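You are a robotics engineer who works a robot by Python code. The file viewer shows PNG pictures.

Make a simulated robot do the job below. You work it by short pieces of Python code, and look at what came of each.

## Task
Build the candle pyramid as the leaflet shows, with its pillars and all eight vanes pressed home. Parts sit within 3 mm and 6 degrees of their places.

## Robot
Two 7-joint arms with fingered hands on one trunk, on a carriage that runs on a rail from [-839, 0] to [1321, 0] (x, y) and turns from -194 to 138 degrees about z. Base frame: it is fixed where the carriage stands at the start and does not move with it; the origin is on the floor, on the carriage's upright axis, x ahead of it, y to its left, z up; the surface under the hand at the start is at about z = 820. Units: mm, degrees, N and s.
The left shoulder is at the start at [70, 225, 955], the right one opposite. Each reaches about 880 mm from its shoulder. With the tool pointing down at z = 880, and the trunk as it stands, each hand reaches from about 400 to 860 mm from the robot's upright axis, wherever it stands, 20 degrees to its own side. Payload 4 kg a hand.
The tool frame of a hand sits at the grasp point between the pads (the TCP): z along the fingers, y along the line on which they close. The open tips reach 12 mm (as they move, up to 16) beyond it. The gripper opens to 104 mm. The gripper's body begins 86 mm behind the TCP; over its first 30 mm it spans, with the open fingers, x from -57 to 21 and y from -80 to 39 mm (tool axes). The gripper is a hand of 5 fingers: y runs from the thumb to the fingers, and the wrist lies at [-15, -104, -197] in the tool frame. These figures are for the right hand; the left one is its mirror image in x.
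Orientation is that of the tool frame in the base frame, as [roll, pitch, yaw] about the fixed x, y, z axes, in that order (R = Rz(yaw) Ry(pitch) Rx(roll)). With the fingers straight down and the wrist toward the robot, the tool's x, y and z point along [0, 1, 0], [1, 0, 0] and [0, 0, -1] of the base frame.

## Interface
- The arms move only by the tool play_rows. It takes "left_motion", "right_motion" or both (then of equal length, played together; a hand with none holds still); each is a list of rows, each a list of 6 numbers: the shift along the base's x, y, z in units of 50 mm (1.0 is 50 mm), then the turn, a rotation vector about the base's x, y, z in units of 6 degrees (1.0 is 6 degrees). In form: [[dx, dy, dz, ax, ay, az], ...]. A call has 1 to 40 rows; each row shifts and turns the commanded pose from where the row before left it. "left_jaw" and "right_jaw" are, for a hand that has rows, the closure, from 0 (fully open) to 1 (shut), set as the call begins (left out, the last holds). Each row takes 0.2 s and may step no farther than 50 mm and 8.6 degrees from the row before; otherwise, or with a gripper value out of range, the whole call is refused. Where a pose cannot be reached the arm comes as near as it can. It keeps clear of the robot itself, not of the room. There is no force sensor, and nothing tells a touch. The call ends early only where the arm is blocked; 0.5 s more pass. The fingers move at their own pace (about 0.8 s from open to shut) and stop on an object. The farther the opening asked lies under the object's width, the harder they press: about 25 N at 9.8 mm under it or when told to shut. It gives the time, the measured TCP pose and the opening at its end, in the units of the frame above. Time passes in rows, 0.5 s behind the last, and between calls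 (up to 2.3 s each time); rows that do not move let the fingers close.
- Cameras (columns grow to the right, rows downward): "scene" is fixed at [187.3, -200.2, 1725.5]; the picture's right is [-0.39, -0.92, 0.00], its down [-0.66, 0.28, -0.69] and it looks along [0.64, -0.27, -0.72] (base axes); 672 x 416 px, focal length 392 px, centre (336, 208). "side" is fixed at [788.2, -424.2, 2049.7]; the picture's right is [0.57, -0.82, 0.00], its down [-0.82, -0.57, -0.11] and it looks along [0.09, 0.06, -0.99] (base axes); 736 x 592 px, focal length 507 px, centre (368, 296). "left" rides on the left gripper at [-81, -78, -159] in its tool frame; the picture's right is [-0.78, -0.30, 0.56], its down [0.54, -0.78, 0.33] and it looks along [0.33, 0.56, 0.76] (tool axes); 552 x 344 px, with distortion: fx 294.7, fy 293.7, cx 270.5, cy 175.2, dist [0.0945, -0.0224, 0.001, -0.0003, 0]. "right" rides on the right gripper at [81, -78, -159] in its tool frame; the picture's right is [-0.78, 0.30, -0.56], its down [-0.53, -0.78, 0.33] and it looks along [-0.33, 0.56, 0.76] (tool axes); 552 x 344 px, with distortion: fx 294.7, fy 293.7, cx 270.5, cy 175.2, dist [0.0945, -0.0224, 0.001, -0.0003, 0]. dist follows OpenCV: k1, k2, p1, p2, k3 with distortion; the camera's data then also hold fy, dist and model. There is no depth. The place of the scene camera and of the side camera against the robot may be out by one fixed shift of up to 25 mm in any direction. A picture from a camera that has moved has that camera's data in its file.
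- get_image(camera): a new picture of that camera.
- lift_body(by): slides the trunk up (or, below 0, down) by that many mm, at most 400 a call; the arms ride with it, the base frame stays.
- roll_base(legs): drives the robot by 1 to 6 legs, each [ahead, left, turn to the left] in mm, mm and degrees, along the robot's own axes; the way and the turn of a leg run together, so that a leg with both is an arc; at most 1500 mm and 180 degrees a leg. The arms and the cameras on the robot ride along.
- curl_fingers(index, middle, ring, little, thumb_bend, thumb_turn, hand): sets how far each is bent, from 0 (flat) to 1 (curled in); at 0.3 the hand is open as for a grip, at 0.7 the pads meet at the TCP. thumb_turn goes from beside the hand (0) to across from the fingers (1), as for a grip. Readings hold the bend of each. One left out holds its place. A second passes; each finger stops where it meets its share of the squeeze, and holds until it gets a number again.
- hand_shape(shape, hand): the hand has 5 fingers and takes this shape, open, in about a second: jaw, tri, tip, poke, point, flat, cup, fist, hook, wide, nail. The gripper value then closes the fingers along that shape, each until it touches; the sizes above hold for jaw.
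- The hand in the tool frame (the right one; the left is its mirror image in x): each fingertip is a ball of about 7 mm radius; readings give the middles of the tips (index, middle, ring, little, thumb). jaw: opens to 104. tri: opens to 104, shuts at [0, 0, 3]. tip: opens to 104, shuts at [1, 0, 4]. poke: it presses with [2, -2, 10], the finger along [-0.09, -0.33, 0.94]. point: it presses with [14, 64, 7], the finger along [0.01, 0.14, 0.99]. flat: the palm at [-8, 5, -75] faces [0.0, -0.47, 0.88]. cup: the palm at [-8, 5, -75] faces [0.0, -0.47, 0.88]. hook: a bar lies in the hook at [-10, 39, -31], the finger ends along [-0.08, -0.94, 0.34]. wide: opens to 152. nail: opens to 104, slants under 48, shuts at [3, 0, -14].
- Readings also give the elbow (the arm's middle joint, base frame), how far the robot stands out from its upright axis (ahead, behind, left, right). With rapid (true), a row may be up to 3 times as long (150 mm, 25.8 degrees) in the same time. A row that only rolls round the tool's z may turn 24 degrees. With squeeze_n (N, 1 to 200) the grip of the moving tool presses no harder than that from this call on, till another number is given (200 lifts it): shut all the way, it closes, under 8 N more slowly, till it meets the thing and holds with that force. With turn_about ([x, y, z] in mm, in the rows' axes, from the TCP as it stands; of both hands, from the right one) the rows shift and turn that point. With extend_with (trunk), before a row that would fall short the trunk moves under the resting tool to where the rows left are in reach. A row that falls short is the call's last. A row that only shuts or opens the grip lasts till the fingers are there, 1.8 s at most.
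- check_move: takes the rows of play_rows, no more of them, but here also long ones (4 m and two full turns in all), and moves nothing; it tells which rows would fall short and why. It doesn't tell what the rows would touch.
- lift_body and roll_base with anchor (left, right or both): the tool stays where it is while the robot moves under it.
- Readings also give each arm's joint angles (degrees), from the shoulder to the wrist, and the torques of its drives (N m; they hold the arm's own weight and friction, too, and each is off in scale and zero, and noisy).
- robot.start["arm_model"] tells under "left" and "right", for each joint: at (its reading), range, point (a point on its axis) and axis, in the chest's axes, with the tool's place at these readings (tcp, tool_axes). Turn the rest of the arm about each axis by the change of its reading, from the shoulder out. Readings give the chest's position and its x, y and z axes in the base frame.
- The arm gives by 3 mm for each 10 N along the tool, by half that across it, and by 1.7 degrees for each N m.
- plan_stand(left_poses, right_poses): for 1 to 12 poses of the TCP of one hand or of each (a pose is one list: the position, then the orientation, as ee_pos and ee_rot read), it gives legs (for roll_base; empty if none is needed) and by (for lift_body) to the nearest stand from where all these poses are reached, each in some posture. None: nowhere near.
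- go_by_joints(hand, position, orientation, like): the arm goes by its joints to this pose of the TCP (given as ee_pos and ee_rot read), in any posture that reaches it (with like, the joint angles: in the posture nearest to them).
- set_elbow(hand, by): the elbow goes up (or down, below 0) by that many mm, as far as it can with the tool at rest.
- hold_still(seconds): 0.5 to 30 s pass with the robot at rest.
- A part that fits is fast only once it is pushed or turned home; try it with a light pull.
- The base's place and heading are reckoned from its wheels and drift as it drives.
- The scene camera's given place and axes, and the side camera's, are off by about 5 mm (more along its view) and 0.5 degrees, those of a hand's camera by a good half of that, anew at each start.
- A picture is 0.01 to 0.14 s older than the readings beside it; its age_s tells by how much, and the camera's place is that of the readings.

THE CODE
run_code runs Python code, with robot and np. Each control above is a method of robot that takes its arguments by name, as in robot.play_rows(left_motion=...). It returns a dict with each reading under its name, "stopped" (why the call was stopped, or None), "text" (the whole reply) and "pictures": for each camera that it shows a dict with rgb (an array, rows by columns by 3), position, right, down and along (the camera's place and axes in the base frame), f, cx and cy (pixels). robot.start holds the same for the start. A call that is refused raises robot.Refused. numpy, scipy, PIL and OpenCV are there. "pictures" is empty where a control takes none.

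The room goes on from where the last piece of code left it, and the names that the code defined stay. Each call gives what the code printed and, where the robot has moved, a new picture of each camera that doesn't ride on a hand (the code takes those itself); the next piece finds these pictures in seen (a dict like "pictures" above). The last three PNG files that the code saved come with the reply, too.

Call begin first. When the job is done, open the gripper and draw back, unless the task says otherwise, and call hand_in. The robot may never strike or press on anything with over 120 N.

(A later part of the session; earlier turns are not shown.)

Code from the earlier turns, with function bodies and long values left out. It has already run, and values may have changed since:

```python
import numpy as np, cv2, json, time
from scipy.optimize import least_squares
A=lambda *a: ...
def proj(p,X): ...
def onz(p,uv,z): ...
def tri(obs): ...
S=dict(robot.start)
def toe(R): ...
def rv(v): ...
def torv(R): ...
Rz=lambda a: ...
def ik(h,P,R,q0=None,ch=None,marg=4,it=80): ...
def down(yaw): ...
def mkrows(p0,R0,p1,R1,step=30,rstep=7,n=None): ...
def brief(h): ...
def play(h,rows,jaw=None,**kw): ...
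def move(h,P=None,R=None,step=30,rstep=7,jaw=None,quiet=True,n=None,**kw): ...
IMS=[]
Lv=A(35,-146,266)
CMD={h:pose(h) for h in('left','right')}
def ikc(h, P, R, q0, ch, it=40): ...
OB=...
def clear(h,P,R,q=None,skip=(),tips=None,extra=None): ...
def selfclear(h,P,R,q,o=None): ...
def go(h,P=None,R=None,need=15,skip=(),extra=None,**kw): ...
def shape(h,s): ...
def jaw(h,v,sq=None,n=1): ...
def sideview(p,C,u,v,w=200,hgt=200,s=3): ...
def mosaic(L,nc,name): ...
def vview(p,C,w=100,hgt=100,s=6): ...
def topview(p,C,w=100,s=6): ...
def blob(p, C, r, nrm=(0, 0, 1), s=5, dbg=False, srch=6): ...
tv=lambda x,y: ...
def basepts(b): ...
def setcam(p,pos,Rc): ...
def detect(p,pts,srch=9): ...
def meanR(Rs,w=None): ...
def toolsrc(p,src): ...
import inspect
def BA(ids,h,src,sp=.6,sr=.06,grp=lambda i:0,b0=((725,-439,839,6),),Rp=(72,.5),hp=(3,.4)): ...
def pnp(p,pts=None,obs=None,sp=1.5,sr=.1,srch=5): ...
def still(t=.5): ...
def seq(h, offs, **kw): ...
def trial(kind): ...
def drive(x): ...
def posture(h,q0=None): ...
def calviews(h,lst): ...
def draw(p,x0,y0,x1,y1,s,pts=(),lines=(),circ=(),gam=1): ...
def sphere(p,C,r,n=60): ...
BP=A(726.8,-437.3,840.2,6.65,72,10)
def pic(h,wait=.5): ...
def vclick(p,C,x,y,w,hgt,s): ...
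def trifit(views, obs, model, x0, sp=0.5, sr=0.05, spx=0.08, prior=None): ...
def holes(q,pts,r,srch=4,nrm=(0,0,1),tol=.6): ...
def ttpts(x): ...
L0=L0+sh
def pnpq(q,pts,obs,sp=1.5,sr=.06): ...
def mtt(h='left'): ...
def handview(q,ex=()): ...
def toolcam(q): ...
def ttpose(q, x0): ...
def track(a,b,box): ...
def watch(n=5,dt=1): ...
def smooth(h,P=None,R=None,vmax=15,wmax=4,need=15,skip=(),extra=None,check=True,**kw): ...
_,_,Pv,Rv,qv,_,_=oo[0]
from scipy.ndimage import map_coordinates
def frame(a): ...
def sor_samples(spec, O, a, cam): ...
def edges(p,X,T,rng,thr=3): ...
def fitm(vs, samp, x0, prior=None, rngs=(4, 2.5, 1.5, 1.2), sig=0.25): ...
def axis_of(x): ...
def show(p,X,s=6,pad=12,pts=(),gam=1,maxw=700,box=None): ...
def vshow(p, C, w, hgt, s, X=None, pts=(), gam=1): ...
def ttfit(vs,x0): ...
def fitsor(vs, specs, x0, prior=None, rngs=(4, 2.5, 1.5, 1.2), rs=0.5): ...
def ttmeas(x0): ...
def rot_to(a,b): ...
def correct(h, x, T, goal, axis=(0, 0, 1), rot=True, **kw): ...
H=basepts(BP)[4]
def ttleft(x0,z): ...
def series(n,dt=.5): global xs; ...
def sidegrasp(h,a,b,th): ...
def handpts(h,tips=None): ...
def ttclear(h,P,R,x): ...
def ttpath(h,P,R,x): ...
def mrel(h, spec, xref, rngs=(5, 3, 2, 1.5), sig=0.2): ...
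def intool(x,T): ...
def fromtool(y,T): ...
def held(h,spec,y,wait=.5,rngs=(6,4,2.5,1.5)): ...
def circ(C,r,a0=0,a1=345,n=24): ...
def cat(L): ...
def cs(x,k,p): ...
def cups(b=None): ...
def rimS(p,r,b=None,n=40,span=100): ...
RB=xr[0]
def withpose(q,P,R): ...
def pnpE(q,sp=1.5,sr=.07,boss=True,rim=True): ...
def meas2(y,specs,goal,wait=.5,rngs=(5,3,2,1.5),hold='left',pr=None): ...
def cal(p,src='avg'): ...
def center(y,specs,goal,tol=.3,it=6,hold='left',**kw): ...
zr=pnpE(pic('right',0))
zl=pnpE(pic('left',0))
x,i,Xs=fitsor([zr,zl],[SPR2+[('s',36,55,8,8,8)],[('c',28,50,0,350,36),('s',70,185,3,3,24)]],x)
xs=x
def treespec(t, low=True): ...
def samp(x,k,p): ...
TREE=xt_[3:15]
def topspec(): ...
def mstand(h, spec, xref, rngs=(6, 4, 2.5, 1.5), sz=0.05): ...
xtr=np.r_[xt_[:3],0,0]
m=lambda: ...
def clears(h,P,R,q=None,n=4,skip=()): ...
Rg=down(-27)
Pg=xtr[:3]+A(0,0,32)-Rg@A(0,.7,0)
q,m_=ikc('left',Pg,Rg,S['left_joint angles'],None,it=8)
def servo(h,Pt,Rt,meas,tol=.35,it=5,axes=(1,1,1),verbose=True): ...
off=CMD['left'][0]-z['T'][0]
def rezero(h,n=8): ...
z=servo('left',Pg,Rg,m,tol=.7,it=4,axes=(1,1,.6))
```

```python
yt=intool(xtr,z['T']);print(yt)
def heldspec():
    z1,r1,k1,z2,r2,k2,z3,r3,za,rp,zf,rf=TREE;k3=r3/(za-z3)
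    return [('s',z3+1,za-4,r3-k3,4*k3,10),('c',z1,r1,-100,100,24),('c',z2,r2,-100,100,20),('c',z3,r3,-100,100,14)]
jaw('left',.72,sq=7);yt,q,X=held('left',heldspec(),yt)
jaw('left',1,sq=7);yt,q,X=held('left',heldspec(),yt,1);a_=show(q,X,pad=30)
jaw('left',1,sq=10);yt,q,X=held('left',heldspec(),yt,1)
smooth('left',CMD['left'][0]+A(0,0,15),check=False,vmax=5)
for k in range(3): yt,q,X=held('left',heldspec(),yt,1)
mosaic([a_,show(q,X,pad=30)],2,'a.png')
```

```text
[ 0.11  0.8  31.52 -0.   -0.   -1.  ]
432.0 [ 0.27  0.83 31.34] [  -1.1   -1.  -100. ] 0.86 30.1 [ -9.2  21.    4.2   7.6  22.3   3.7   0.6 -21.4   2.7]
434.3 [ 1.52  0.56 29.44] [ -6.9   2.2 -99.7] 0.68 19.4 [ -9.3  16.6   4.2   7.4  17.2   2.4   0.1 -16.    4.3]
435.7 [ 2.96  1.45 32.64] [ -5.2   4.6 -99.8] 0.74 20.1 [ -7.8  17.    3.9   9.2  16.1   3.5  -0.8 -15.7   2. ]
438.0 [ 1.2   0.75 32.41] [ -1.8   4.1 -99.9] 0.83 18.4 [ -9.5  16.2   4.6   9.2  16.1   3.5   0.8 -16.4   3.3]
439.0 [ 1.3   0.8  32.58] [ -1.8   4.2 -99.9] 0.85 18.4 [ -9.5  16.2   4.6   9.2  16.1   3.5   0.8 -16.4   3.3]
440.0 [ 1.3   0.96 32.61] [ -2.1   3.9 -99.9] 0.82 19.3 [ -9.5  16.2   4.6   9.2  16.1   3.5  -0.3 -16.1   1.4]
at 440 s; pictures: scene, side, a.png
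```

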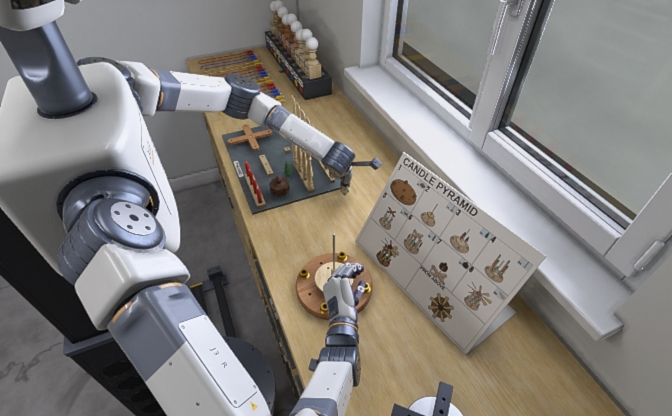

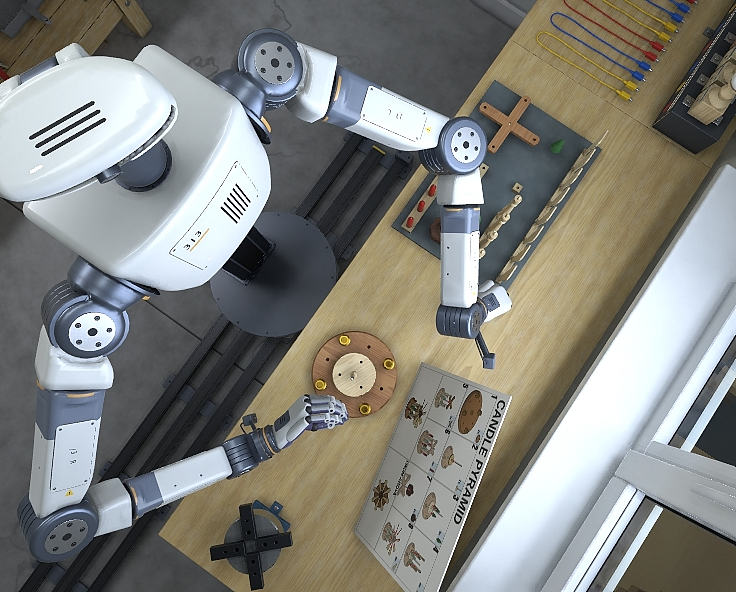

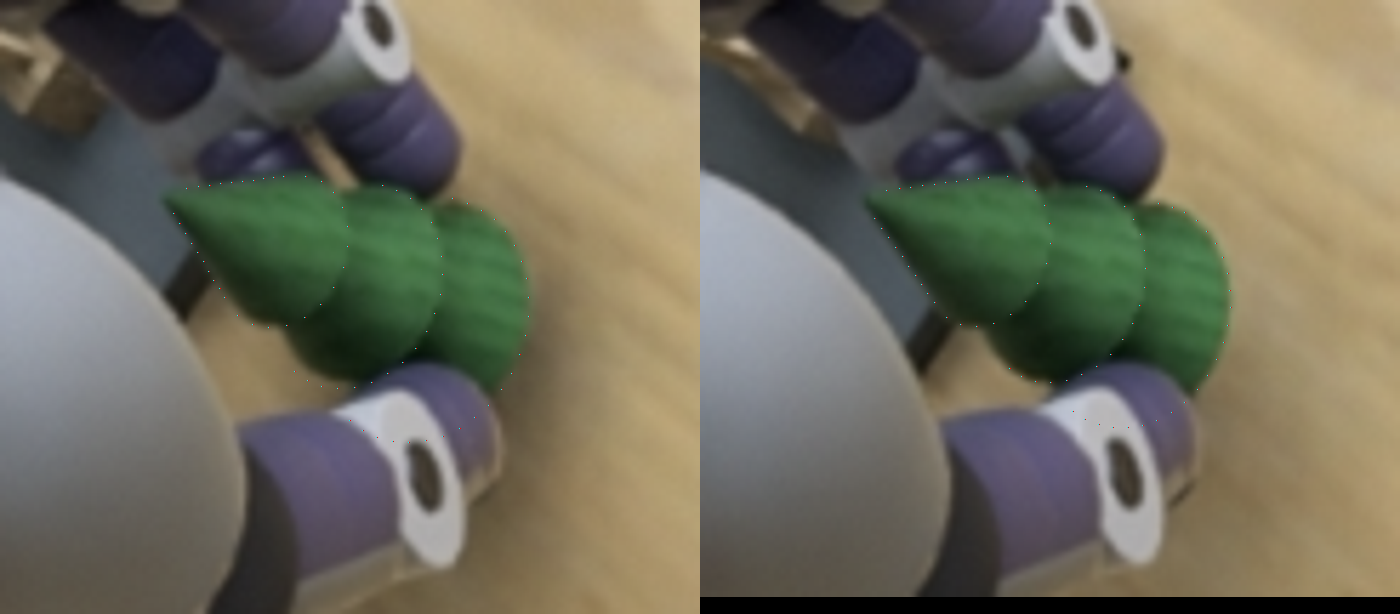

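```python
def ttholes(t):
    # t: tip xyz, lean xy, spin
    u,v,a=frame(axis_of(t));an=np.radians(t[5]+120*np.arange(3))[:,None];return t[:3]+28*a+33*(np.cos(an)*u+np.sin(an)*v)
def ttstate(vs,t,use=(0,1,2),rngs=(3,2,1.5),shaft=True):
    ob=[{j:uv for j,uv in holes(p,ttholes(t),3.05,srch=4).items() if j in use} for p in vs]
    def samp(x,k,p):
        el=np.degrees(np.arcsin((p['position'][2]-862)/np.linalg.norm(p['position']-H)))
        sp=[('c',28,49.7+x[6+k],0,350,36)] if el>30 else [('c',28,49.7+x[6+k],-70,70,12),('c',20,49.8,-70,70,12),('s',22,26,49.8,49.8,2)]
        if shaft: sp+=[('s',70,150,2.8,2.8,14)]
        return sor_samples(sp,x[:3],axis_of(x),p['position'])
    def prior(x):
        r=[(x[:2]-H[:2])/.15,[(x[2]-(H[2]-15.7))/.15],x[6:]/.2,[(x[5]-t[5])/10],x[3:5]/3]
        for p,o in zip(vs,ob):
            if o:r.append(((proj(p,ttholes(x)[list(o)])-A(list(o.values())))/.12).ravel())
        return np.concatenate(r)
    x,i=fitm(vs,samp,np.r_[t[:6],np.zeros(len(vs))],prior,rngs);return x[:6],[list(o) for o in ob]
hh=onz(zl,[(0,0)],862)
uvb=np.floor(proj(zl,Xs[1]).min(0)-50);print(uvb)
best=max(range(0,120,4),key=lambda a:len(holes(zl,ttholes(np.r_[xs,a]),3.05,srch=2))+len(holes(zr,ttholes(np.r_[xs,a]),3.05,srch=2)))
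TS,ob=ttstate([zr,zl],np.r_[xs,best]);print(TS,ob,ttholes(TS)-H)
smooth('left',CMD['left'][0]+A(-12,0,45),check=False,vmax=10)
del OB['t1']
smooth('left',(940,-520,1010),down(-60),need=8,vmax=25)
```

```text
[208.  74.]
[ 726.74 -437.19  834.63   -0.01    0.12    5.43] [[1], [0, 1]] [[ 32.79   3.27  12.43]
 [-19.19  27.03  12.4 ]
 [-13.78 -29.87  12.47]]
at 445 s; pictures: scene, side
```

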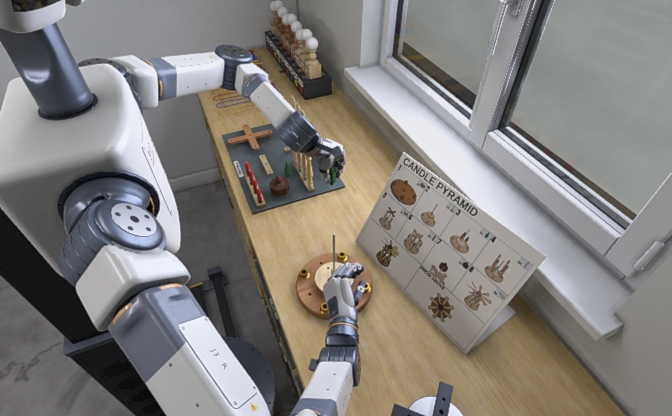

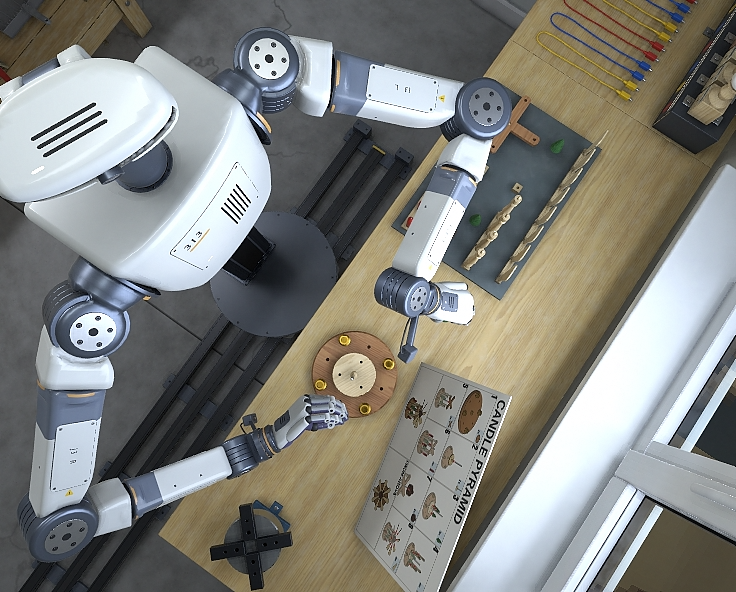

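```python
def handfor(y,tip,yaw,base=None):
    R0=down(yaw) if base is None else base;R=rot_to(R0@y[3:],(0,0,1))@R0;return A(tip)-R@y[:3],R
h0=ttholes(TS)[0]
for yaw in range(-130,-40,10):
    P,R=handfor(yt,h0-A(0,0,7.5),yaw);q,m_=ikc('left',P,R,S['left_joint angles'],None,it=8);print(yaw,clears('left',P,R,q,3),round(m_),round(selfclear('left',P,R,q)))
```

```text
-130 [(-4.4, 'sleeve'), (-3.5, 'shaft'), (13.0, 'tt')] 37 52
-120 [(-0.6, 'sleeve'), (0.9, 'shaft'), (13.0, 'tt')] 36 57
-110 [(3.1, 'sleeve'), (3.6, 'shaft'), (13.0, 'tt')] 36 61
-100 [(5.1, 'shaft'), (6.0, 'sleeve'), (13.0, 'tt')] 32 55
-90 [(6.7, 'shaft'), (8.8, 'sleeve'), (13.0, 'tt')] 26 39
-80 [(8.2, 'shaft'), (11.7, 'sleeve'), (13.0, 'tt')] 23 24
-70 [(9.7, 'shaft'), (13.0, 'tt'), (14.7, 'sleeve')] 20 10
-60 [(7.7, 'shaft'), (13.0, 'tt'), (13.4, 'sleeve')] 17 1
-50 [(4.1, 'shaft'), (10.0, 'sleeve'), (13.0, 'tt')] 14 -4
at 445 s; pictures: none, as the robot has not moved
```

```python
def treeR():
    z1,r1,k1,z2,r2,k2,z3,r3,za,rp,zf,rf=TREE;k3=r3/(za-z3)
    return [('s',z1+1,z1+6,r1-k1,r1-6*k1,5),('s',z3+1,za-3,r3-k3,3*k3,10),('c',z1,r1,-80,80,12),('c',z3,r3,-70,70,6),('s',1,5,rp,rp,5),('s',zf+.7,zf+2.3,rf,rf,2),('c',0,rp-.5,-40,40,3)]
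P,R=handfor(yt,h0+A(0,0,14),-85)
smooth('left',P+A(70,0,50),R,need=10,vmax=25)
smooth('left',P+A(25,0,0),R,need=8,vmax=12)
x,yt,zr,zl,Xs=meas2(yt,[treeR(),heldspec()],h0)
TS,ob=ttstate([zr,zl],TS);print(TS,ob)
mosaic([vshow(zr,x[:3]+A(0,0,25),100,110,6,Xs[0],ttholes(TS)),show(zl,Xs[1],pad=90,pts=ttholes(TS))],2,'a.png')
```

```text
tip-goal [22.08  0.41 14.26] lean [3.21 0.44] inl 0.71 sd [0.25 0.14 0.09] ([2], [1, 2, 5, 7]) ([0, 1, 2, 3], [0, 2, 3, 4]) gap 18.5
[ 726.76 -437.56  834.96   -0.3     1.06    5.05] [[], [0, 1, 2]]
at 451 s; pictures: scene, side, a.png
```

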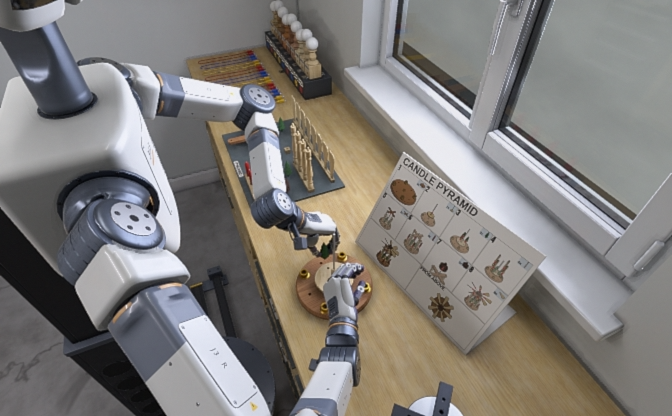

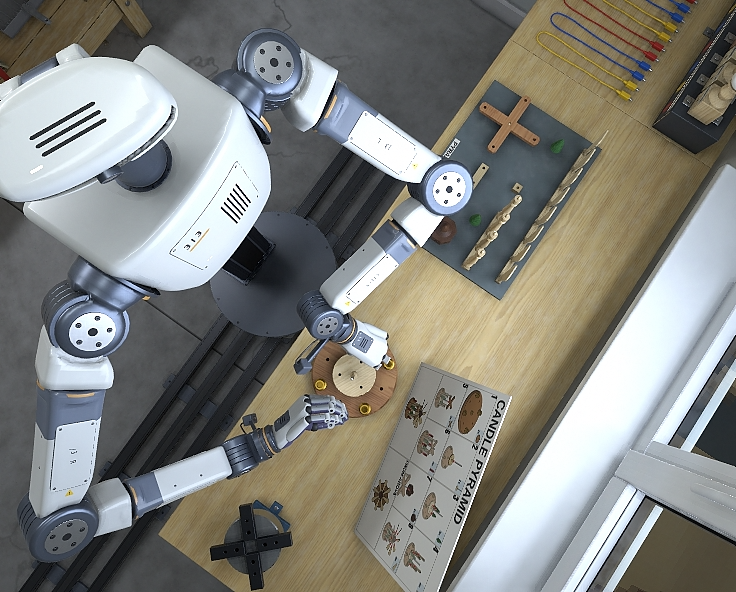

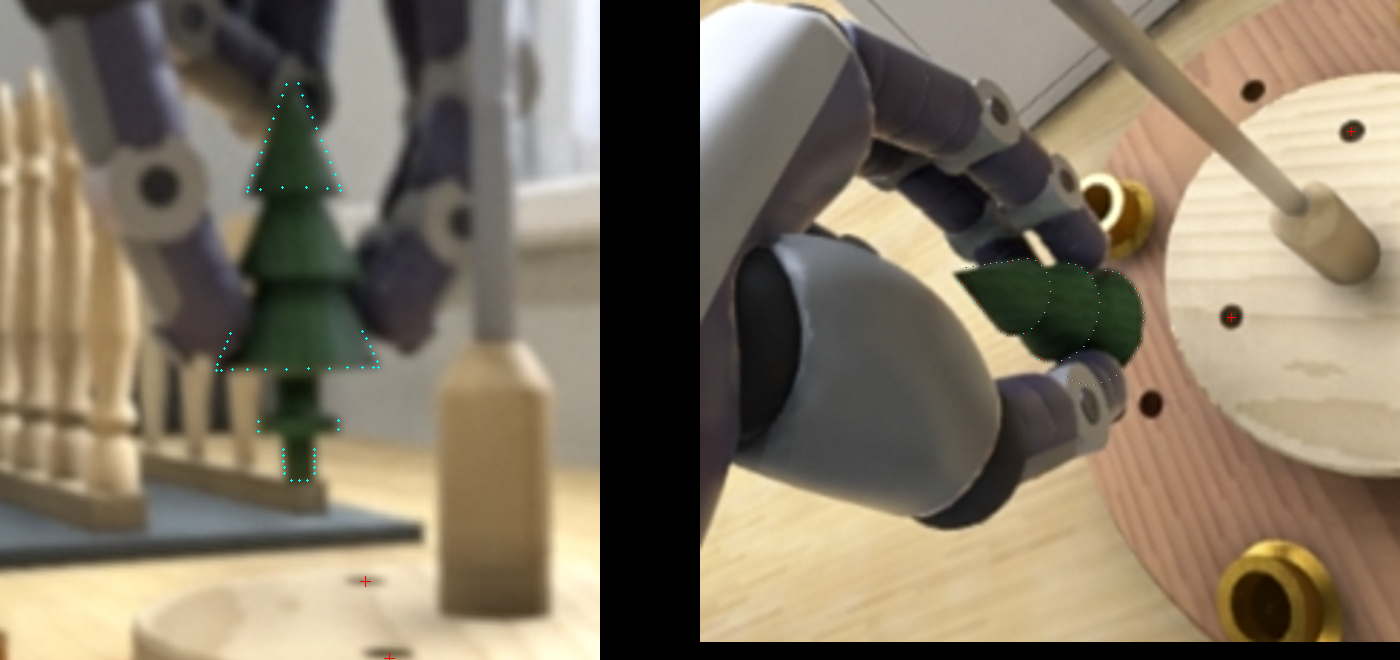

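```python
from scipy.ndimage import gaussian_filter
def blob2(p,C,r,nrm=(0,0,1),srch=2.5,poly=None):
    uv=proj(p,C);Hh,W=p['rgb'].shape[:2]
    if poly is None:
        u,v,_=frame(nrm);t=np.linspace(0,2*np.pi,40,endpoint=False)[:,None];poly=C+r*(np.cos(t)*u+np.sin(t)*v)
    E=proj(p,poly)-uv;m=np.abs(E).max(0)+srch+6
    if not(m[0]-3<uv[0]<W+2-m[0] and m[1]-3<uv[1]<Hh+2-m[1]) or m.max()>60:return None
    k=4;n=np.ceil(m).astype(int);Tm=np.zeros((2*n[1]*k+1,2*n[0]*k+1),np.uint8);cv2.fillPoly(Tm,[np.round((E+n)*k*16).astype(np.int32)],255,cv2.LINE_AA,4)
    Tm=Tm/255.;Tb=gaussian_filter(Tm,k*BLUR[p['cam']]);reg=cv2.dilate((Tm>.3).astype(np.uint8),cv2.getStructuringElement(cv2.MORPH_ELLIPSE,(5*k+1,5*k+1)))>0
    yy,xx=np.nonzero(reg[::k,::k]);tv=Tb[::k,::k][yy,xx];dx=xx-n[0];dy=yy-n[1];M=np.c_[np.ones(len(tv)),dx,dy,-tv];Mi=np.linalg.pinv(M)
    if 'g' not in p:p['g']=np.asarray(p['rgb']).astype(np.float32).mean(2)
    def ev(d,order=1):
        I=map_coordinates(p['g'],[uv[1]+d[1]+dy,uv[0]+d[0]+dx],order=order,mode='nearest');c=Mi@I;return I-M@c,c
    g=np.arange(-srch,srch+.01,.5);cand=[(ev((a,b))[1][3],a,b) for a in g for b in g];_,a,b=max(cand)
    s=least_squares(lambda d:ev(d)[0],[a,b],diff_step=None,x_scale=1,max_nfev=20,jac='3-point');r_,c=ev(s.x)
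    amp=c[3]*tv.max()
    return dict(uv=uv+s.x,dark=c[3]/max(c[0],1),amp=amp,q=np.sqrt((r_**2).mean())/max(amp,1e-3),d=s.x)
BLUR={'left':.9,'right':1.1}
for p in(zr,zl):
    for X,r in list(zip(basepts(BP)[:4],[3.85]*4))+list(zip(ttholes(TS),[3.1]*3)):
        b=blob2(p,X,r);print(p['cam'],None if b is None else (b['d'],round(b['dark'],2),round(b['amp']),round(b['q'],3)))
```

```text
right (array([ 1.89, 13.27]), np.float64(-0.05), -6, np.float64(3054.091))
right None
right (array([ 0.08, -0.07]), np.float64(0.74), 113, np.float64(0.059))
right (array([0.73, 1.11]), np.float64(0.28), 26, np.float64(0.356))
right (array([ 0.11, -0.21]), np.float64(0.55), 65, np.float64(0.053))
right (array([ 1.21, -0.13]), np.float64(0.62), 101, np.float64(0.057))
right (array([-0.39, -0.12]), np.float64(0.5), 72, np.float64(0.072))
left (array([-0.  , -0.03]), np.float64(0.86), 125, np.float64(0.037))
left (array([0.17, 0.33]), np.float64(0.78), 82, np.float64(0.061))
left (array([ 0.02, -0.1 ]), np.float64(0.8), 113, np.float64(0.054))
left (array([0.01, 0.06]), np.float64(0.83), 137, np.float64(0.045))
left (array([ 0.05, -0.1 ]), np.float64(0.8), 159, np.float64(0.026))
left (array([0.  , 0.09]), np.float64(0.86), 171, np.float64(0.071))
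left (array([ 0.3 , -0.03]), np.float64(0.78), 180, np.float64(0.034))
at 451 s; pictures: none, as the robot has not moved
```

```python
class Item:
    def __init__(s,name,x,groups=None,blobs=None,prior=None,sig=.3,gate=.0): s.name=name;s.x=A(x);s.groups=groups or (lambda x,p:[]);s.blobs=blobs or (lambda x:[]);s.prior=prior or (lambda x:[]);s.sig=sig;s.gate=gate
def baseitem(holes_=(0,1,2,3),cups_=(0,1,2,3)):
    return Item('base',[],lambda x,p:[circ(cups()[j],6.96,0,340,18) for j in cups_]+[rimS(p,RB)],lambda x:[(basepts(BP)[j],3.85,(0,0,1)) for j in holes_],sig=.35,gate=.55)
def elev(p,C): d=p['position']-A(C);return np.degrees(np.arcsin(d[2]/np.linalg.norm(d)))
def ttitem(t,use=(0,1,2),shaft=(70,150)):
    t=A(t)
    def groups(x,p):
        sp=[('c',28,49.8,0,350,36)] if elev(p,H)>30 else [('c',28,49.8,-70,70,12),('c',20,49.8,-70,70,12),('s',22,26,49.8,49.8,2)]
        if shaft: sp+=[('s',*shaft,2.8,2.8,10)]
        sp+=[('s',36,55,7.8,7.8,5)]
        return [sor_samples([e],x[:3],axis_of(x),p['position']) for e in sp]
    return Item('tt',t,groups,lambda x:[(ttholes(x)[j],3.1,axis_of(x)) for j in use],lambda x:np.r_[(x[:2]-H[:2])/.12,(x[2]-(H[2]-15.7))/.15,(x[5]-t[5])/10,x[3:5]/2],sig=.4,gate=.35)
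def soritem(name,x,specs,prior=None,sig=.25):
    return Item(name,x,lambda x,p:[sor_samples([e],x[:3],axis_of(x),p['position']) for e in (specs[p['cam']] if isinstance(specs,dict) else specs(p))],None,prior,sig)
def joint(vs,items,rngs=(4,2.5,1.5),sp=1.2,sr=.07,start=None):
    nv=len(vs);idx=np.cumsum([6*nv]+[len(i.x) for i in items]);T0=[cal(v)['T'] for v in vs]
    x=np.concatenate([np.r_[v['T'][0]-t[0],torv(v['T'][1]@t[1].T)] for v,t in zip(vs,T0)]+[i.x for i in items])
    for v in vs:
        if 'f32' not in v: v['f32']=cv2.GaussianBlur(np.asarray(v['rgb']).astype(np.float32),(0,0),.5)
        if 'g' not in v: v['g']=np.asarray(v['rgb']).astype(np.float32).mean(2)
    mk=lambda x:[withpose(v,t[0]+x[6*k:6*k+3],rv(x[6*k+3:6*k+6])@t[1]) for k,(v,t) in enumerate(zip(vs,T0))]
    for it,rng in enumerate(rngs):
        zs=mk(x);E={};Bl={}
        for k,z in enumerate(zs):
            for m,I in enumerate(items):
                xi=x[idx[m]:idx[m+1]];G=I.groups(xi,z)
                if G:
                    X,T=cat(G);uv,nn,w=edges(z,X,T,rng,thr=3);r=np.abs(((proj(z,X)-uv)*nn).sum(1));o=0
                    for g in G:
                        n=len(g[0]);good=(w[o:o+n]>0)&(r[o:o+n]<max(.8,rng*.6))
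                        if good.mean()<(I.gate if n<30 else I.gate*.5):w[o:o+n]=0
                        o+=n
                    E[k,m]=(uv,nn,w)
                L=[]
                for j,b in enumerate(I.blobs(xi)):
                    o=blob2(z,*b[:3],srch=min(rng,3),poly=b[3] if len(b)>3 else None)
                    if o and o['dark']>.35 and o['q']<.13 and o['amp']>14 and np.linalg.norm(o['d'])<rng+1:L.append((j,o['uv'],.1+2*o['q']))
                Bl[k,m]=L
        def f(x,det=False):
            zs=mk(x);D=x[:6*nv].reshape(-1,6);r=[(D[:,:3]/sp).ravel(),(D[:,3:]/sr).ravel()];inl={}
            for m,I in enumerate(items):
                xi=x[idx[m]:idx[m+1]];r.append(np.ravel(I.prior(xi)));bl=I.blobs(xi)
                for k,z in enumerate(zs):
                    if (k,m) in E:
                        uv,nn,w=E[k,m];X=cat(I.groups(xi,z))[0];e=((proj(z,X)-uv)*nn).sum(1);r.append(e*w/I.sig)
                        if det:inl[z['cam'][0]+'.'+I.name]=round(float(((np.abs(e)<.5)&(w>0)).mean()),2)
                    if Bl[k,m]:
                        e=proj(z,A([bl[j][0] for j,_,_ in Bl[k,m]]))-A([u for _,u,_ in Bl[k,m]]);r.append((e/A([s for _,_,s in Bl[k,m]])[:,None]).ravel())
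                        if det:inl[z['cam'][0]+'.'+I.name+'.b']=([j for j,_,_ in Bl[k,m]],round(float(np.abs(e).max()),2))
            return inl if det else np.concatenate(r)
        s=least_squares(f,x,loss='cauchy',f_scale=max(1.2,rng/1.2),max_nfev=12,x_scale='jac');x=s.x
    zs=mk(x)
    try: sd=np.sqrt(np.diag(np.linalg.inv(s.jac.T@s.jac)))
    except Exception: sd=x*np.nan
    out={I.name:x[idx[m]:idx[m+1]] for m,I in enumerate(items)};out['sd']={I.name:sd[idx[m]:idx[m+1]] for m,I in enumerate(items)};out['inl']=f(x,True);out['D']=x[:6*nv].reshape(-1,6)
    out['X']=[{I.name:cat(I.groups(out[I.name],z))[0] for I in items if I.groups(out[I.name],z)} for z in zs]
    return zs,out
t0=time.time()
(zr,zl),o=joint([zr,zl],[baseitem(),ttitem(TS),soritem('p',x,{'right':treeR(),'left':heldspec()})])
print(time.time()-t0,o['tt'],o['p'],o['sd'],o['inl'],o['D'],sep='\n');TS=o['tt']
```

```text
5.070974111557007
[ 726.61 -437.27  834.75   -0.1     0.82    5.  ]
[ 781.44 -433.47  876.77    4.38   -0.15]
{'base': array([], dtype=float64), 'tt': array([0.1 , 0.09, 0.12, 0.16, 0.2 , 0.19]), 'p': array([0.15, 0.14, 0.13, 0.37, 0.3 ])}
{'r.base': 0.43, 'r.base.b': ([2], 0.07), 'l.base': 0.67, 'l.base.b': ([0, 1, 2, 3], 0.53), 'r.tt': 0.53, 'r.tt.b': ([0, 1, 2], 1.55), 'l.tt': 0.8, 'l.tt.b': ([0, 1, 2], 0.46), 'r.p': 0.69, 'l.p': 0.72}
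[[ 1.08 -0.16  1.2  -0.01 -0.02  0.03]
 [-0.14 -0.34  0.18 -0.04 -0.01  0.  ]]
at 451 s; pictures: none, as the robot has not moved
```

```python
mosaic([vshow(zr,H+A(0,0,40),130,130,6,np.vstack(list(o['X'][0].values())),ttholes(TS)),show(zl,o['X'][1]['tt'],pad=10,pts=ttholes(TS),maxw=780)],2,'a.png')
```

```text
at 451 s; pictures: a.png
```

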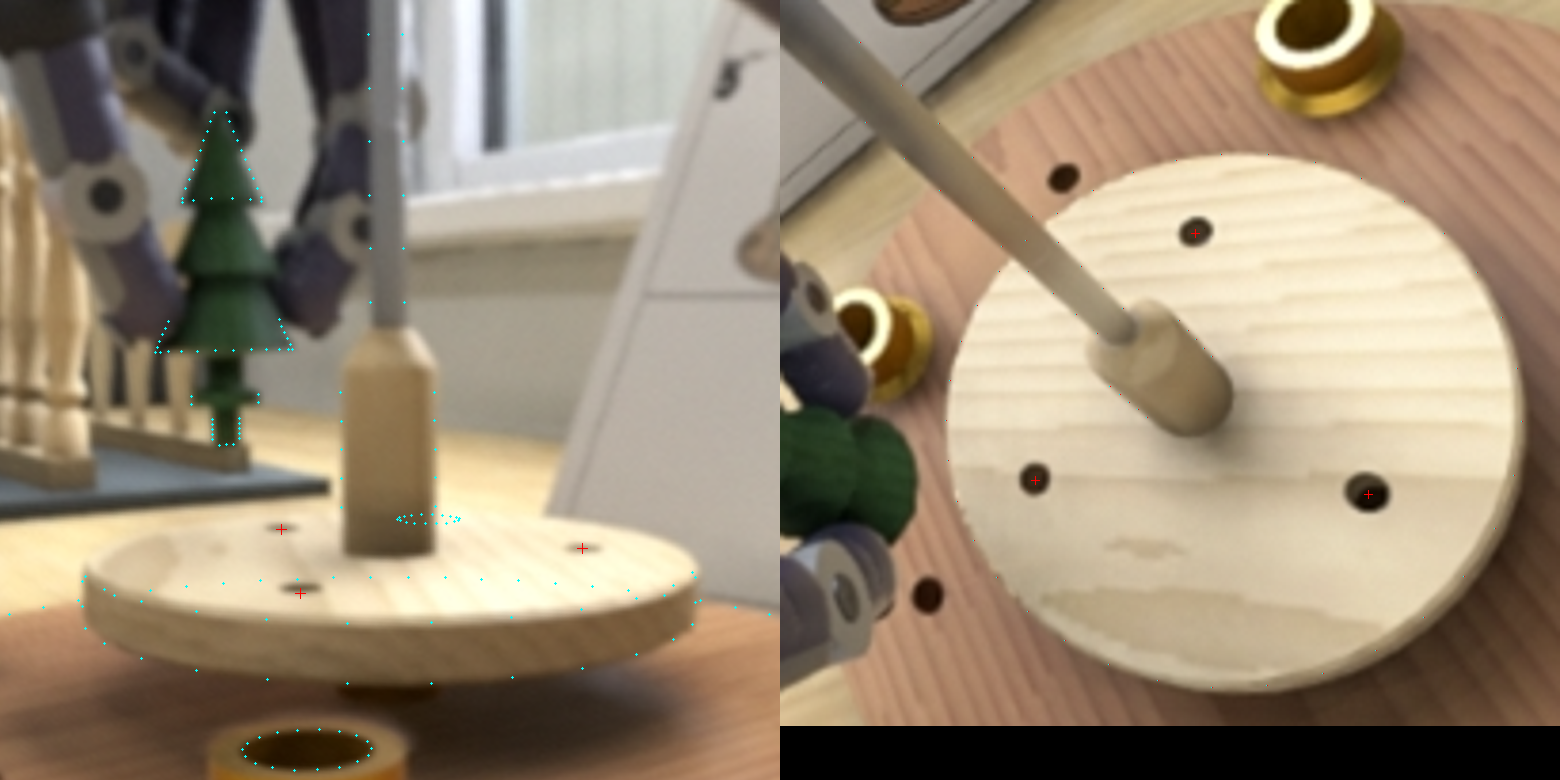

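```python
OCC=[('c',BP[0],BP[1],50.5,854.5,863.5),('c',BP[0],BP[1],8.5,863,896),('c',BP[0],BP[1],3.5,896,1034)]
def visible(p,X,hands=None,occ=None,eps=2.0):
    o=p['position'];D=o-X;L=np.linalg.norm(D,axis=1);D=D/L[:,None];vis=np.ones(len(X),bool)
    for c in(OCC if occ is None else occ):
        _,cx,cy,r,z0,z1=c;f=X[:,:2]-A(cx,cy);a=(D[:,:2]**2).sum(1)+1e-12;b=(f*D[:,:2]).sum(1);disc=b*b-a*((f*f).sum(1)-r*r);sq=np.sqrt(np.maximum(disc,0))
        t0,t1=(-b-sq)/a,(-b+sq)/a;dz=np.where(np.abs(D[:,2])<1e-6,1e-6,D[:,2]);u0,u1=(z0-X[:,2])/dz,(z1-X[:,2])/dz
        lo=np.maximum(np.maximum(t0,np.minimum(u0,u1)),0);hi=np.minimum(np.minimum(t1,np.maximum(u0,u1)),L)
        vis&=~((disc>0)&(hi>lo)&(lo>eps))
    if hands is not None:
        V=hands[None,:,:3]-X[:,None];t=np.clip((V*D[:,None]).sum(2),0,None);d=np.linalg.norm(V-t[...,None]*D[:,None],axis=2)
        vis&=~((d<hands[None,:,3])&(t<L[:,None]-20)).any(1)
    return vis
def handsph(vs):
    L=[]
    for v in vs:
        Hh=handpts(v['cam'],v['tips']);Hh=np.delete(Hh,[-1,-2],0);P,R=v['T'];r=np.where(Hh[:,3]>18,Hh[:,3]*.8,Hh[:,3]);L.append(np.c_[Hh[:,:3]@R.T+P,r])
    return L
src=inspect.getsource(joint) if False else None
_edges=edges;HANDS=[None]
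def edges(p,X,T,rng,thr=3):
    uv,nn,w=_edges(p,X,T,rng,thr)
    if HANDS[0] is not None: w=w*visible(p,X,HANDS[0](p))
    return uv,nn,w
_joint=joint
def joint(vs,items,pair=True,**kw):
    L=handsph(vs);HANDS[0]=(lambda p:np.vstack(L)) if pair else (lambda p:handsph([p])[0])
    try: return _joint(vs,items,**kw)
    finally: HANDS[0]=None
DZ=[28,28,20]
def ttholes(t):
    u,v,a=frame(axis_of(t));an=np.radians(t[5]+120*np.arange(3))[:,None];return t[:3]+(t[6] if len(t)>6 else DZ[0])*a+33*(np.cos(an)*u+np.sin(an)*v)
def ttitem(t,use=(0,1,2),shaft=(70,150),free=False):
    t=A(t)[:6]
    def groups(x,p):
        z1,z2=(x[7],x[8]) if free else DZ[1:]
        sp=[('c',z1,49.8,100,260,24)] if elev(p,H)>30 else [('c',z1,49.8,-70,70,12),('c',z2,49.8,-70,70,12),('s',22,26,49.9,49.9,2)]
        if shaft: sp+=[('s',*shaft,2.8,2.8,10)]
        sp+=[('s',36,55,7.8,7.8,5)]
        return [sor_samples([e],x[:3],axis_of(x),p['position']) for e in sp]
    return Item('tt',np.r_[t,DZ] if free else t,groups,lambda x:[(ttholes(x)[j],3.1,axis_of(x)) for j in use],lambda x:np.r_[(x[:2]-H[:2])/.12,(x[2]-(H[2]-16))/.1,(x[5]-t[5])/10,x[3:5]/2],sig=.4,gate=.35)
(zr,zl),o=joint([zr,zl],[baseitem(),ttitem(TS,free=True),soritem('p',x,{'right':treeR(),'left':heldspec()})])
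print(o['tt'],o['p'],o['sd'],o['inl'],o['D'],sep='\n')
```

```text
[ 726.57 -437.2   834.2     0.08    0.36    4.92   29.01   28.13   20.64]
[ 781.42 -433.51  876.79    4.29   -0.03]
{'base': array([], dtype=float64), 'tt': array([0.09, 0.1 , 0.1 , 0.14, 0.2 , 0.13, 0.18, 0.16, 0.18]), 'p': array([0.15, 0.15, 0.14, 0.37, 0.3 ])}
{'r.base': 0.4, 'r.base.b': ([2], 0.1), 'l.base': 0.54, 'l.base.b': ([0, 1, 2, 3], 0.45), 'r.tt': 0.55, 'r.tt.b': ([0, 1, 2], 0.41), 'l.tt': 0.96, 'l.tt.b': ([0, 1, 2], 0.08), 'r.p': 0.71, 'l.p': 0.69}
[[ 1.04 -0.14  1.21 -0.02 -0.03  0.01]
 [-0.12 -0.39  0.07 -0.03  0.01  0.01]]
at 451 s; pictures: none, as the robot has not moved
```

```python
DZ=[29,28.1,20.6];TS=o['tt'][:6];x=o['p'];yt=intool(x,zl['T'])
class M: pass
def mtree(y,j,use,wait=.5,low=True,rngs=(4,2.5,1.5)):
    global TS
    still(wait);vs=[pnpE(pic(h,0)) for h in('right','left')];x0=fromtool(y,vs[1]['T'])
    sr=treeR() if low else [e for i,e in enumerate(treeR()) if i not in(4,6)]
    vs,o=joint(vs,[baseitem(),ttitem(TS,use),soritem('p',x0,{'right':sr,'left':heldspec()})],rngs=rngs)
    m=M();TS=o['tt'];m.x=o['p'];m.goal=ttholes(TS)[j];m.vs=vs;m.T=vs[1]['T'];m.y=intool(m.x,m.T);m.o=o;m.e=m.x[:3]-m.goal
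    print('e',m.e,'lean',m.x[3:],'tt',TS[3:],'inl',o['inl']['r.p'],o['inl']['l.p'],o['inl'].get('l.tt.b'),'y',m.y[:3],'gap',S['left_finger_gap']);return m
def center(mf,y,hgt,tol=.3,it=6,h='left',lean=1.2):
    for k in range(it):
        m=mf(y);y=m.y;e=m.e-A(0,0,hgt)
        if (np.linalg.norm(e[:2])<tol and abs(e[2])<.9 and np.linalg.norm(m.x[3:5])<lean*1.5) or k==it-1:break
        g=1 if np.linalg.norm(e)>1.5 else .7
        correct(h,m.x,m.T,m.x[:3]-g*e,rot=np.linalg.norm(m.x[3:5])>lean,vmax=4)
    return m
def look(m,name='a.png',w=80,hgt=90,s=7.5,key='p',dz=25):
    mosaic([vshow(m.vs[0],m.x[:3]+A(0,0,dz),w,hgt,s,m.o['X'][0][key],[m.goal]),show(m.vs[1],m.o['X'][1][key],pad=60,pts=[m.goal])],2,name)
correct('left',x,zl['T'],ttholes(TS)[0]+A(0,0,8),vmax=6)
m=center(lambda y:mtree(y,0,(1,2)),yt,1.5);look(m)
```

```text
e [-0.05 -0.11  7.63] lean [-0.3   0.95] tt [-0.05  0.02  4.72] inl 0.62 0.69 ([0, 1], 0.32) y [-0.49  0.39 32.15] gap 18.5
e [-0.15  0.03  2.21] lean [-0.61  0.7 ] tt [-0.21  0.13  4.72] inl 0.57 0.71 ([0, 1], 0.31) y [-0.78  0.04 31.37] gap 18.5
at 454 s; pictures: scene, side, a.png
```

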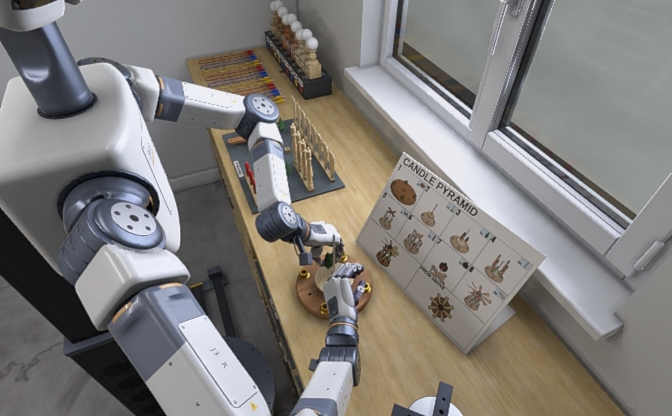

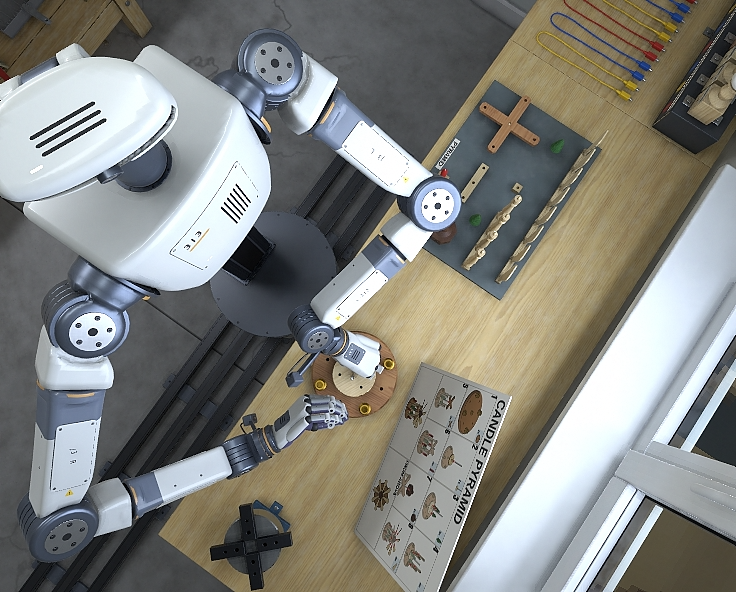

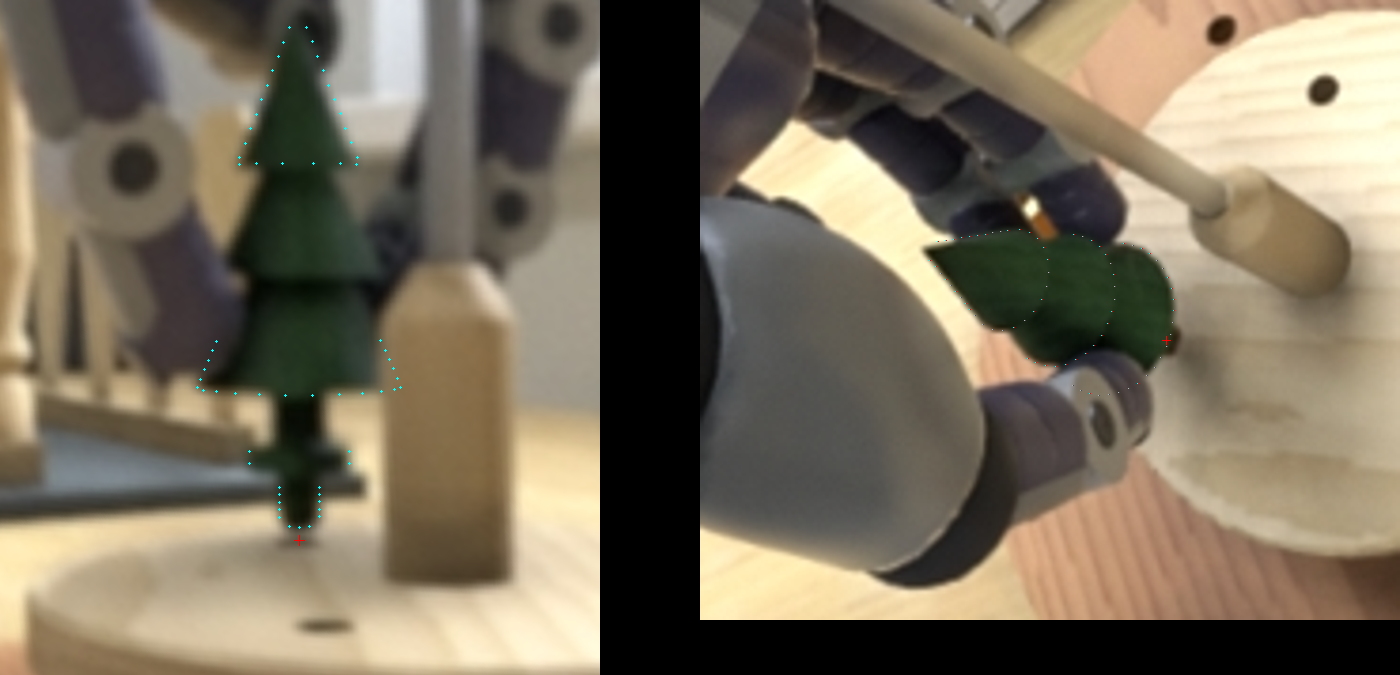

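```python
def descend(mf,m,steps,h='left',maxlag=1.6):
    z0=m.e[2];dz=0
    for d in steps:
        p0,R0=CMD[h];play(h,mkrows(p0,R0,p0+A(0,0,-d),R0,n=max(2,int(d))));dz+=d
        m=mf(m.y);m.lag=m.e[2]-(z0-dz);print('   lag %.2f'%m.lag)
        if m.lag>maxlag:break
    return m
m=descend(lambda y:mtree(y,0,(1,2),low=False),m,[5,3,2,1.5,1]);look(m)
```

```text
e [-0.29 -0.43 -4.12] lean [0.78 2.93] tt [-0.27  0.19  4.77] inl 0.46 0.74 ([0, 1], 0.12) y [-0.98  0.45 32.11] gap 16.4
   lag -1.34
e [-0.18 -0.78 -6.84] lean [0.18 2.72] tt [-0.4   0.1   4.72] inl 0.5 0.69 ([0, 1], 0.12) y [-0.99  0.8  32.69] gap 16.9
   lag -1.05
e [-0.5  -0.72 -7.49] lean [-1.02  2.13] tt [1.47 0.78 4.82] inl 0.5 0.71 ([0, 1], 0.1) y [-0.9   0.4  31.95] gap 16.9
   lag 0.30
e [-0.4  -0.61 -7.65] lean [-0.83  0.87] tt [4.54 0.89 5.17] inl 0.5 0.71 ([0, 1], 0.19) y [-0.56  0.02 31.83] gap 18.6
   lag 1.64
at 460 s; pictures: scene, side, a.png
```

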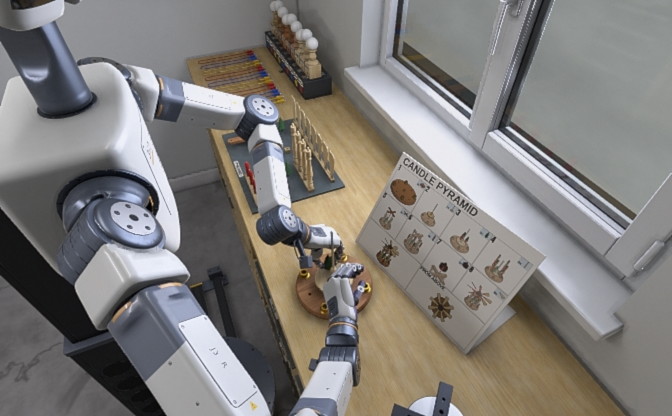

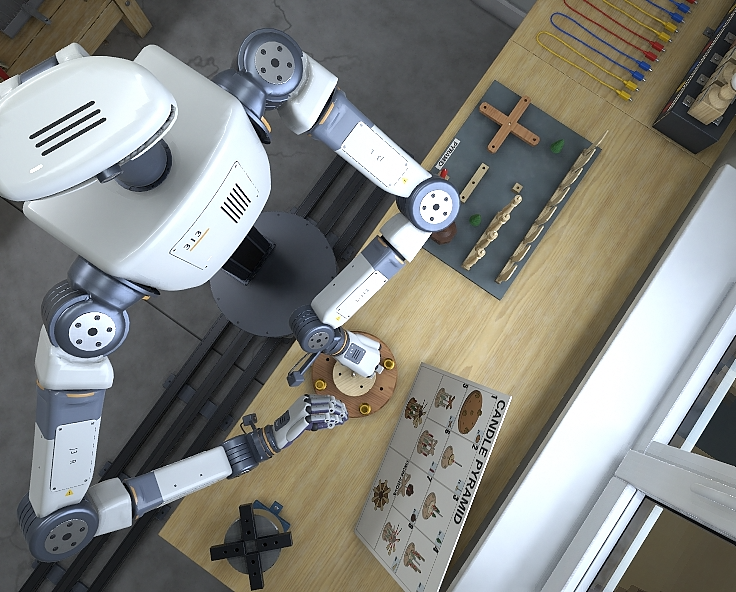

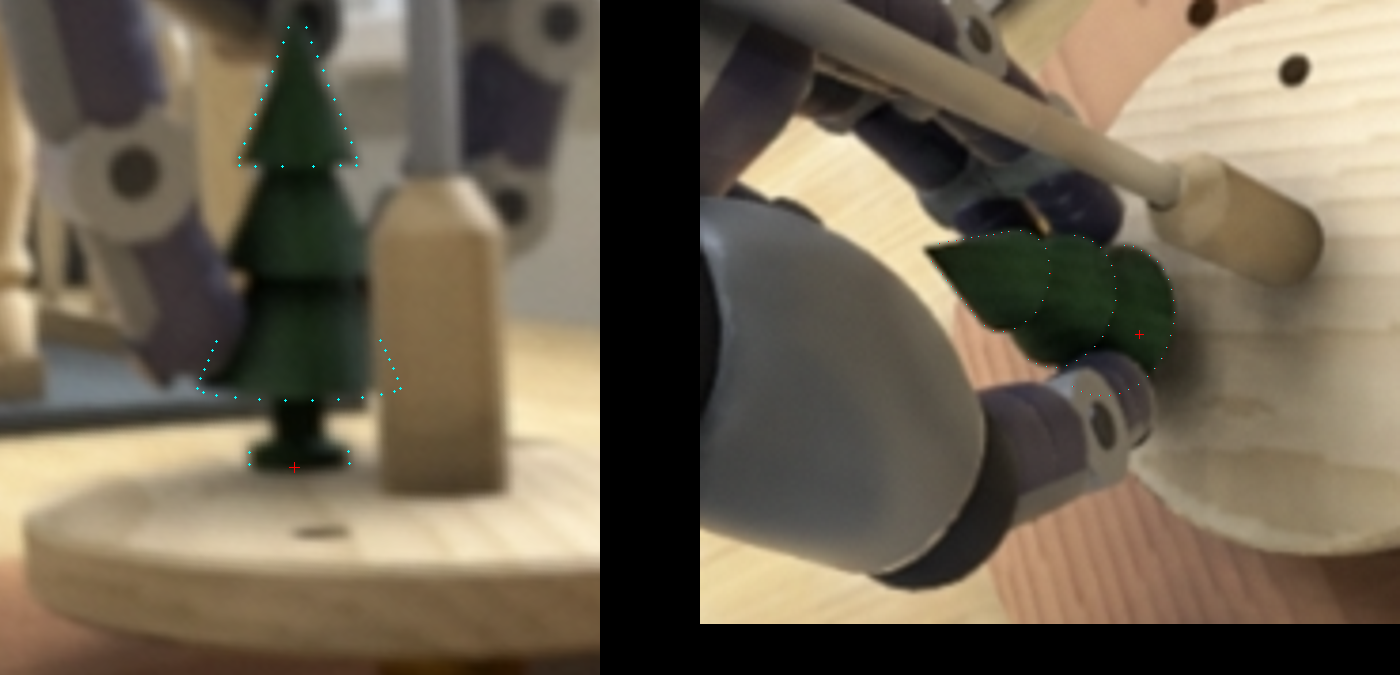

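```python
move('left',CMD['left'][0]+A(0,0,1.8),n=2)
m=mtree(m.y,0,(1,2),low=False)
def arc(h,ang,C,step=5):
    p0,R0=CMD[h];n=int(np.ceil(abs(ang)/step));rows=[];prev=p0;L=[]
    for k in range(1,n+1):
        Q=Rz(ang*k/n);P=C+Q@(p0-C);rows.append(list(np.r_[(P-prev)/50,0,0,ang/n/6]));prev=P;L.append((P,Q@R0))
    return rows,L
Cc=H+(CMD['left'][0]-m.T[0])
rows,L=arc('left',-120,Cc);q=A(S['left_joint angles'])
for P,R in L[3::4]:
    q,e=ik('left',P,R,q);print(toe(R).round(),q.round(),round(e,1),clears('left',P,R,q,3),round(selfclear('left',P,R,q)))
print(robot.check_move(left_motion=[[float(v) for v in r] for r in rows])['text'][:300])
```

```text
e [-0.5  -0.49 -7.53] lean [-1.25  0.75] tt [0.84 1.47 5.98] inl 0.44 0.68 ([0, 1], 0.2) y [-0.57 -0.05 31.74] gap 18.6
[178.  -1. -15.] [  68.   12. -110.  104.   20.  -75.   96.] 0.1 [(5.0, 'shaft'), (13.3, 'tt'), (13.8, 'sleeve')] 53
[178.  -1. -35.] [  73.   15. -114.  103.   22.  -56.   82.] 0.3 [(4.7, 'shaft'), (13.3, 'tt'), (13.5, 'sleeve')] 52
[178.  -1. -55.] [  79.   15. -120.   99.   30.  -35.   65.] 0.0 [(4.3, 'shaft'), (13.0, 'sleeve'), (13.3, 'tt')] 39
[178.  -1. -75.] [  90.    7. -134.   91.   46.   -9.   49.] 0.1 [(3.9, 'shaft'), (12.6, 'sleeve'), (13.3, 'tt')] 27
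[178.  -1. -95.] [  94.   -2. -143.   81.   11.   14.   78.] 0.0 [(3.4, 'shaft'), (12.2, 'sleeve'), (13.3, 'tt')] 14
[ 178.   -1. -115.] [  92.   -6. -143.   69.    3.   33.   73.] 0.2 [(3.1, 'shaft'), (11.9, 'sleeve'), (13.3, 'tt')] 2
every row is in reach
left fingertips at the last pose, as now bent (base frame): [[704.0, -454.0, 884.0], [697.0, -468.0, 884.0], [711.0, -492.0, 954.0], [708.0, -504.0, 959.0], [730.0, -475.0, 884.0]]
at 461 s; pictures: scene, side
```

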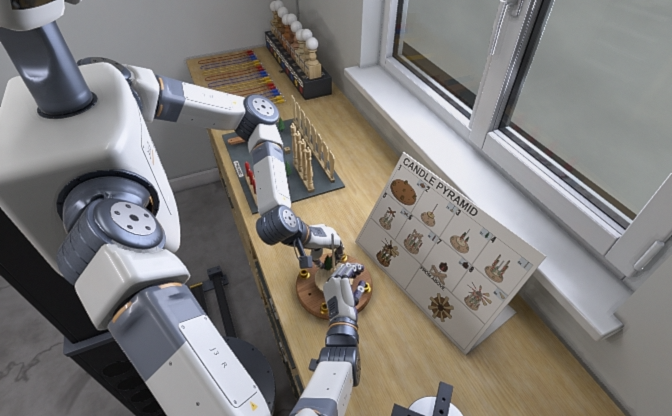

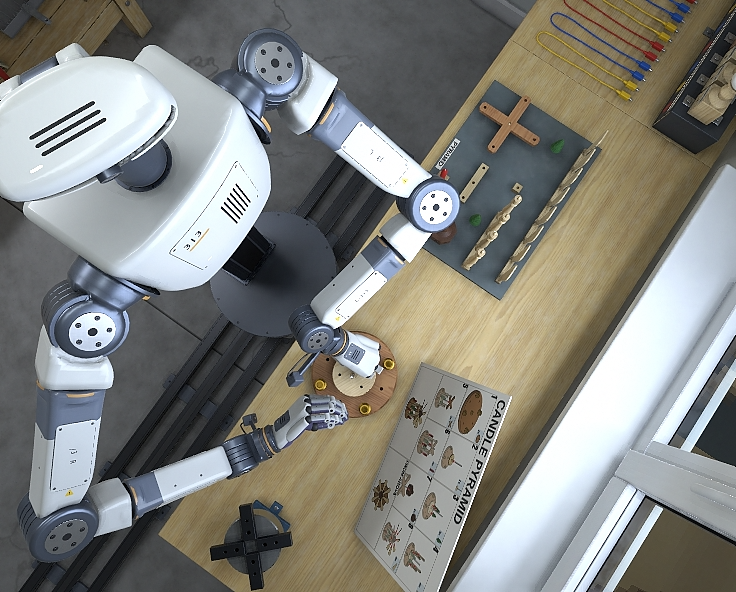

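```python
back=A(-38,23,5)
go('right',Pv+back,Rv)
Cc=H+(CMD['left'][0]-m.T[0])
for part in(-37,-37,-36):
    rows,L=arc('left',part,Cc,step=4);play('left',rows);TS[5]+=part
    still();zl=pnpE(pic('left',0));Cc=H+(CMD['left'][0]-zl['T'][0]);print(brief('left'),'radius',np.linalg.norm((zl['T'][0]-H)[:2]).round(1),zl['T'][0][2].round(1),zl['js'])
m=mtree(m.y,0,(1,2),low=False,rngs=(6,4,2.5,1.5));look(m)
```

```text
left pos [ 755.9 -454.1  888. ] rot [177.5  -1.2 -32.2] gap 19.2 q [  72.   15. -113.  104.   22.  -59.   84.] radius 33.2 888.0 ([0, 1, 2], [1, 2, 5])
left pos [ 741.6 -467.6  886.8] rot [177.4  -1.3 -68.8] gap 18.7 q [  85.   11. -127.   94.   41.  -19.   51.] radius 32.7 887.6 ([1, 2], [1, 3, 4, 6])
left pos [ 720.4 -469.   886.3] rot [ 177.6   -1.2 -105.2] gap 19.5 q [  96.   -6. -147.   76.   17.   25.   69.] radius 32.8 887.6 ([0, 1, 2, 3], [1, 4])
e [-0.96  0.31 -7.21] lean [2.29 1.44] tt [  -0.52   -0.32 -101.29] inl 0.37 0.71 ([0, 1], 0.08) y [-0.54  0.5  31.65] gap 19.5
at 471 s; pictures: scene, side, a.png
```

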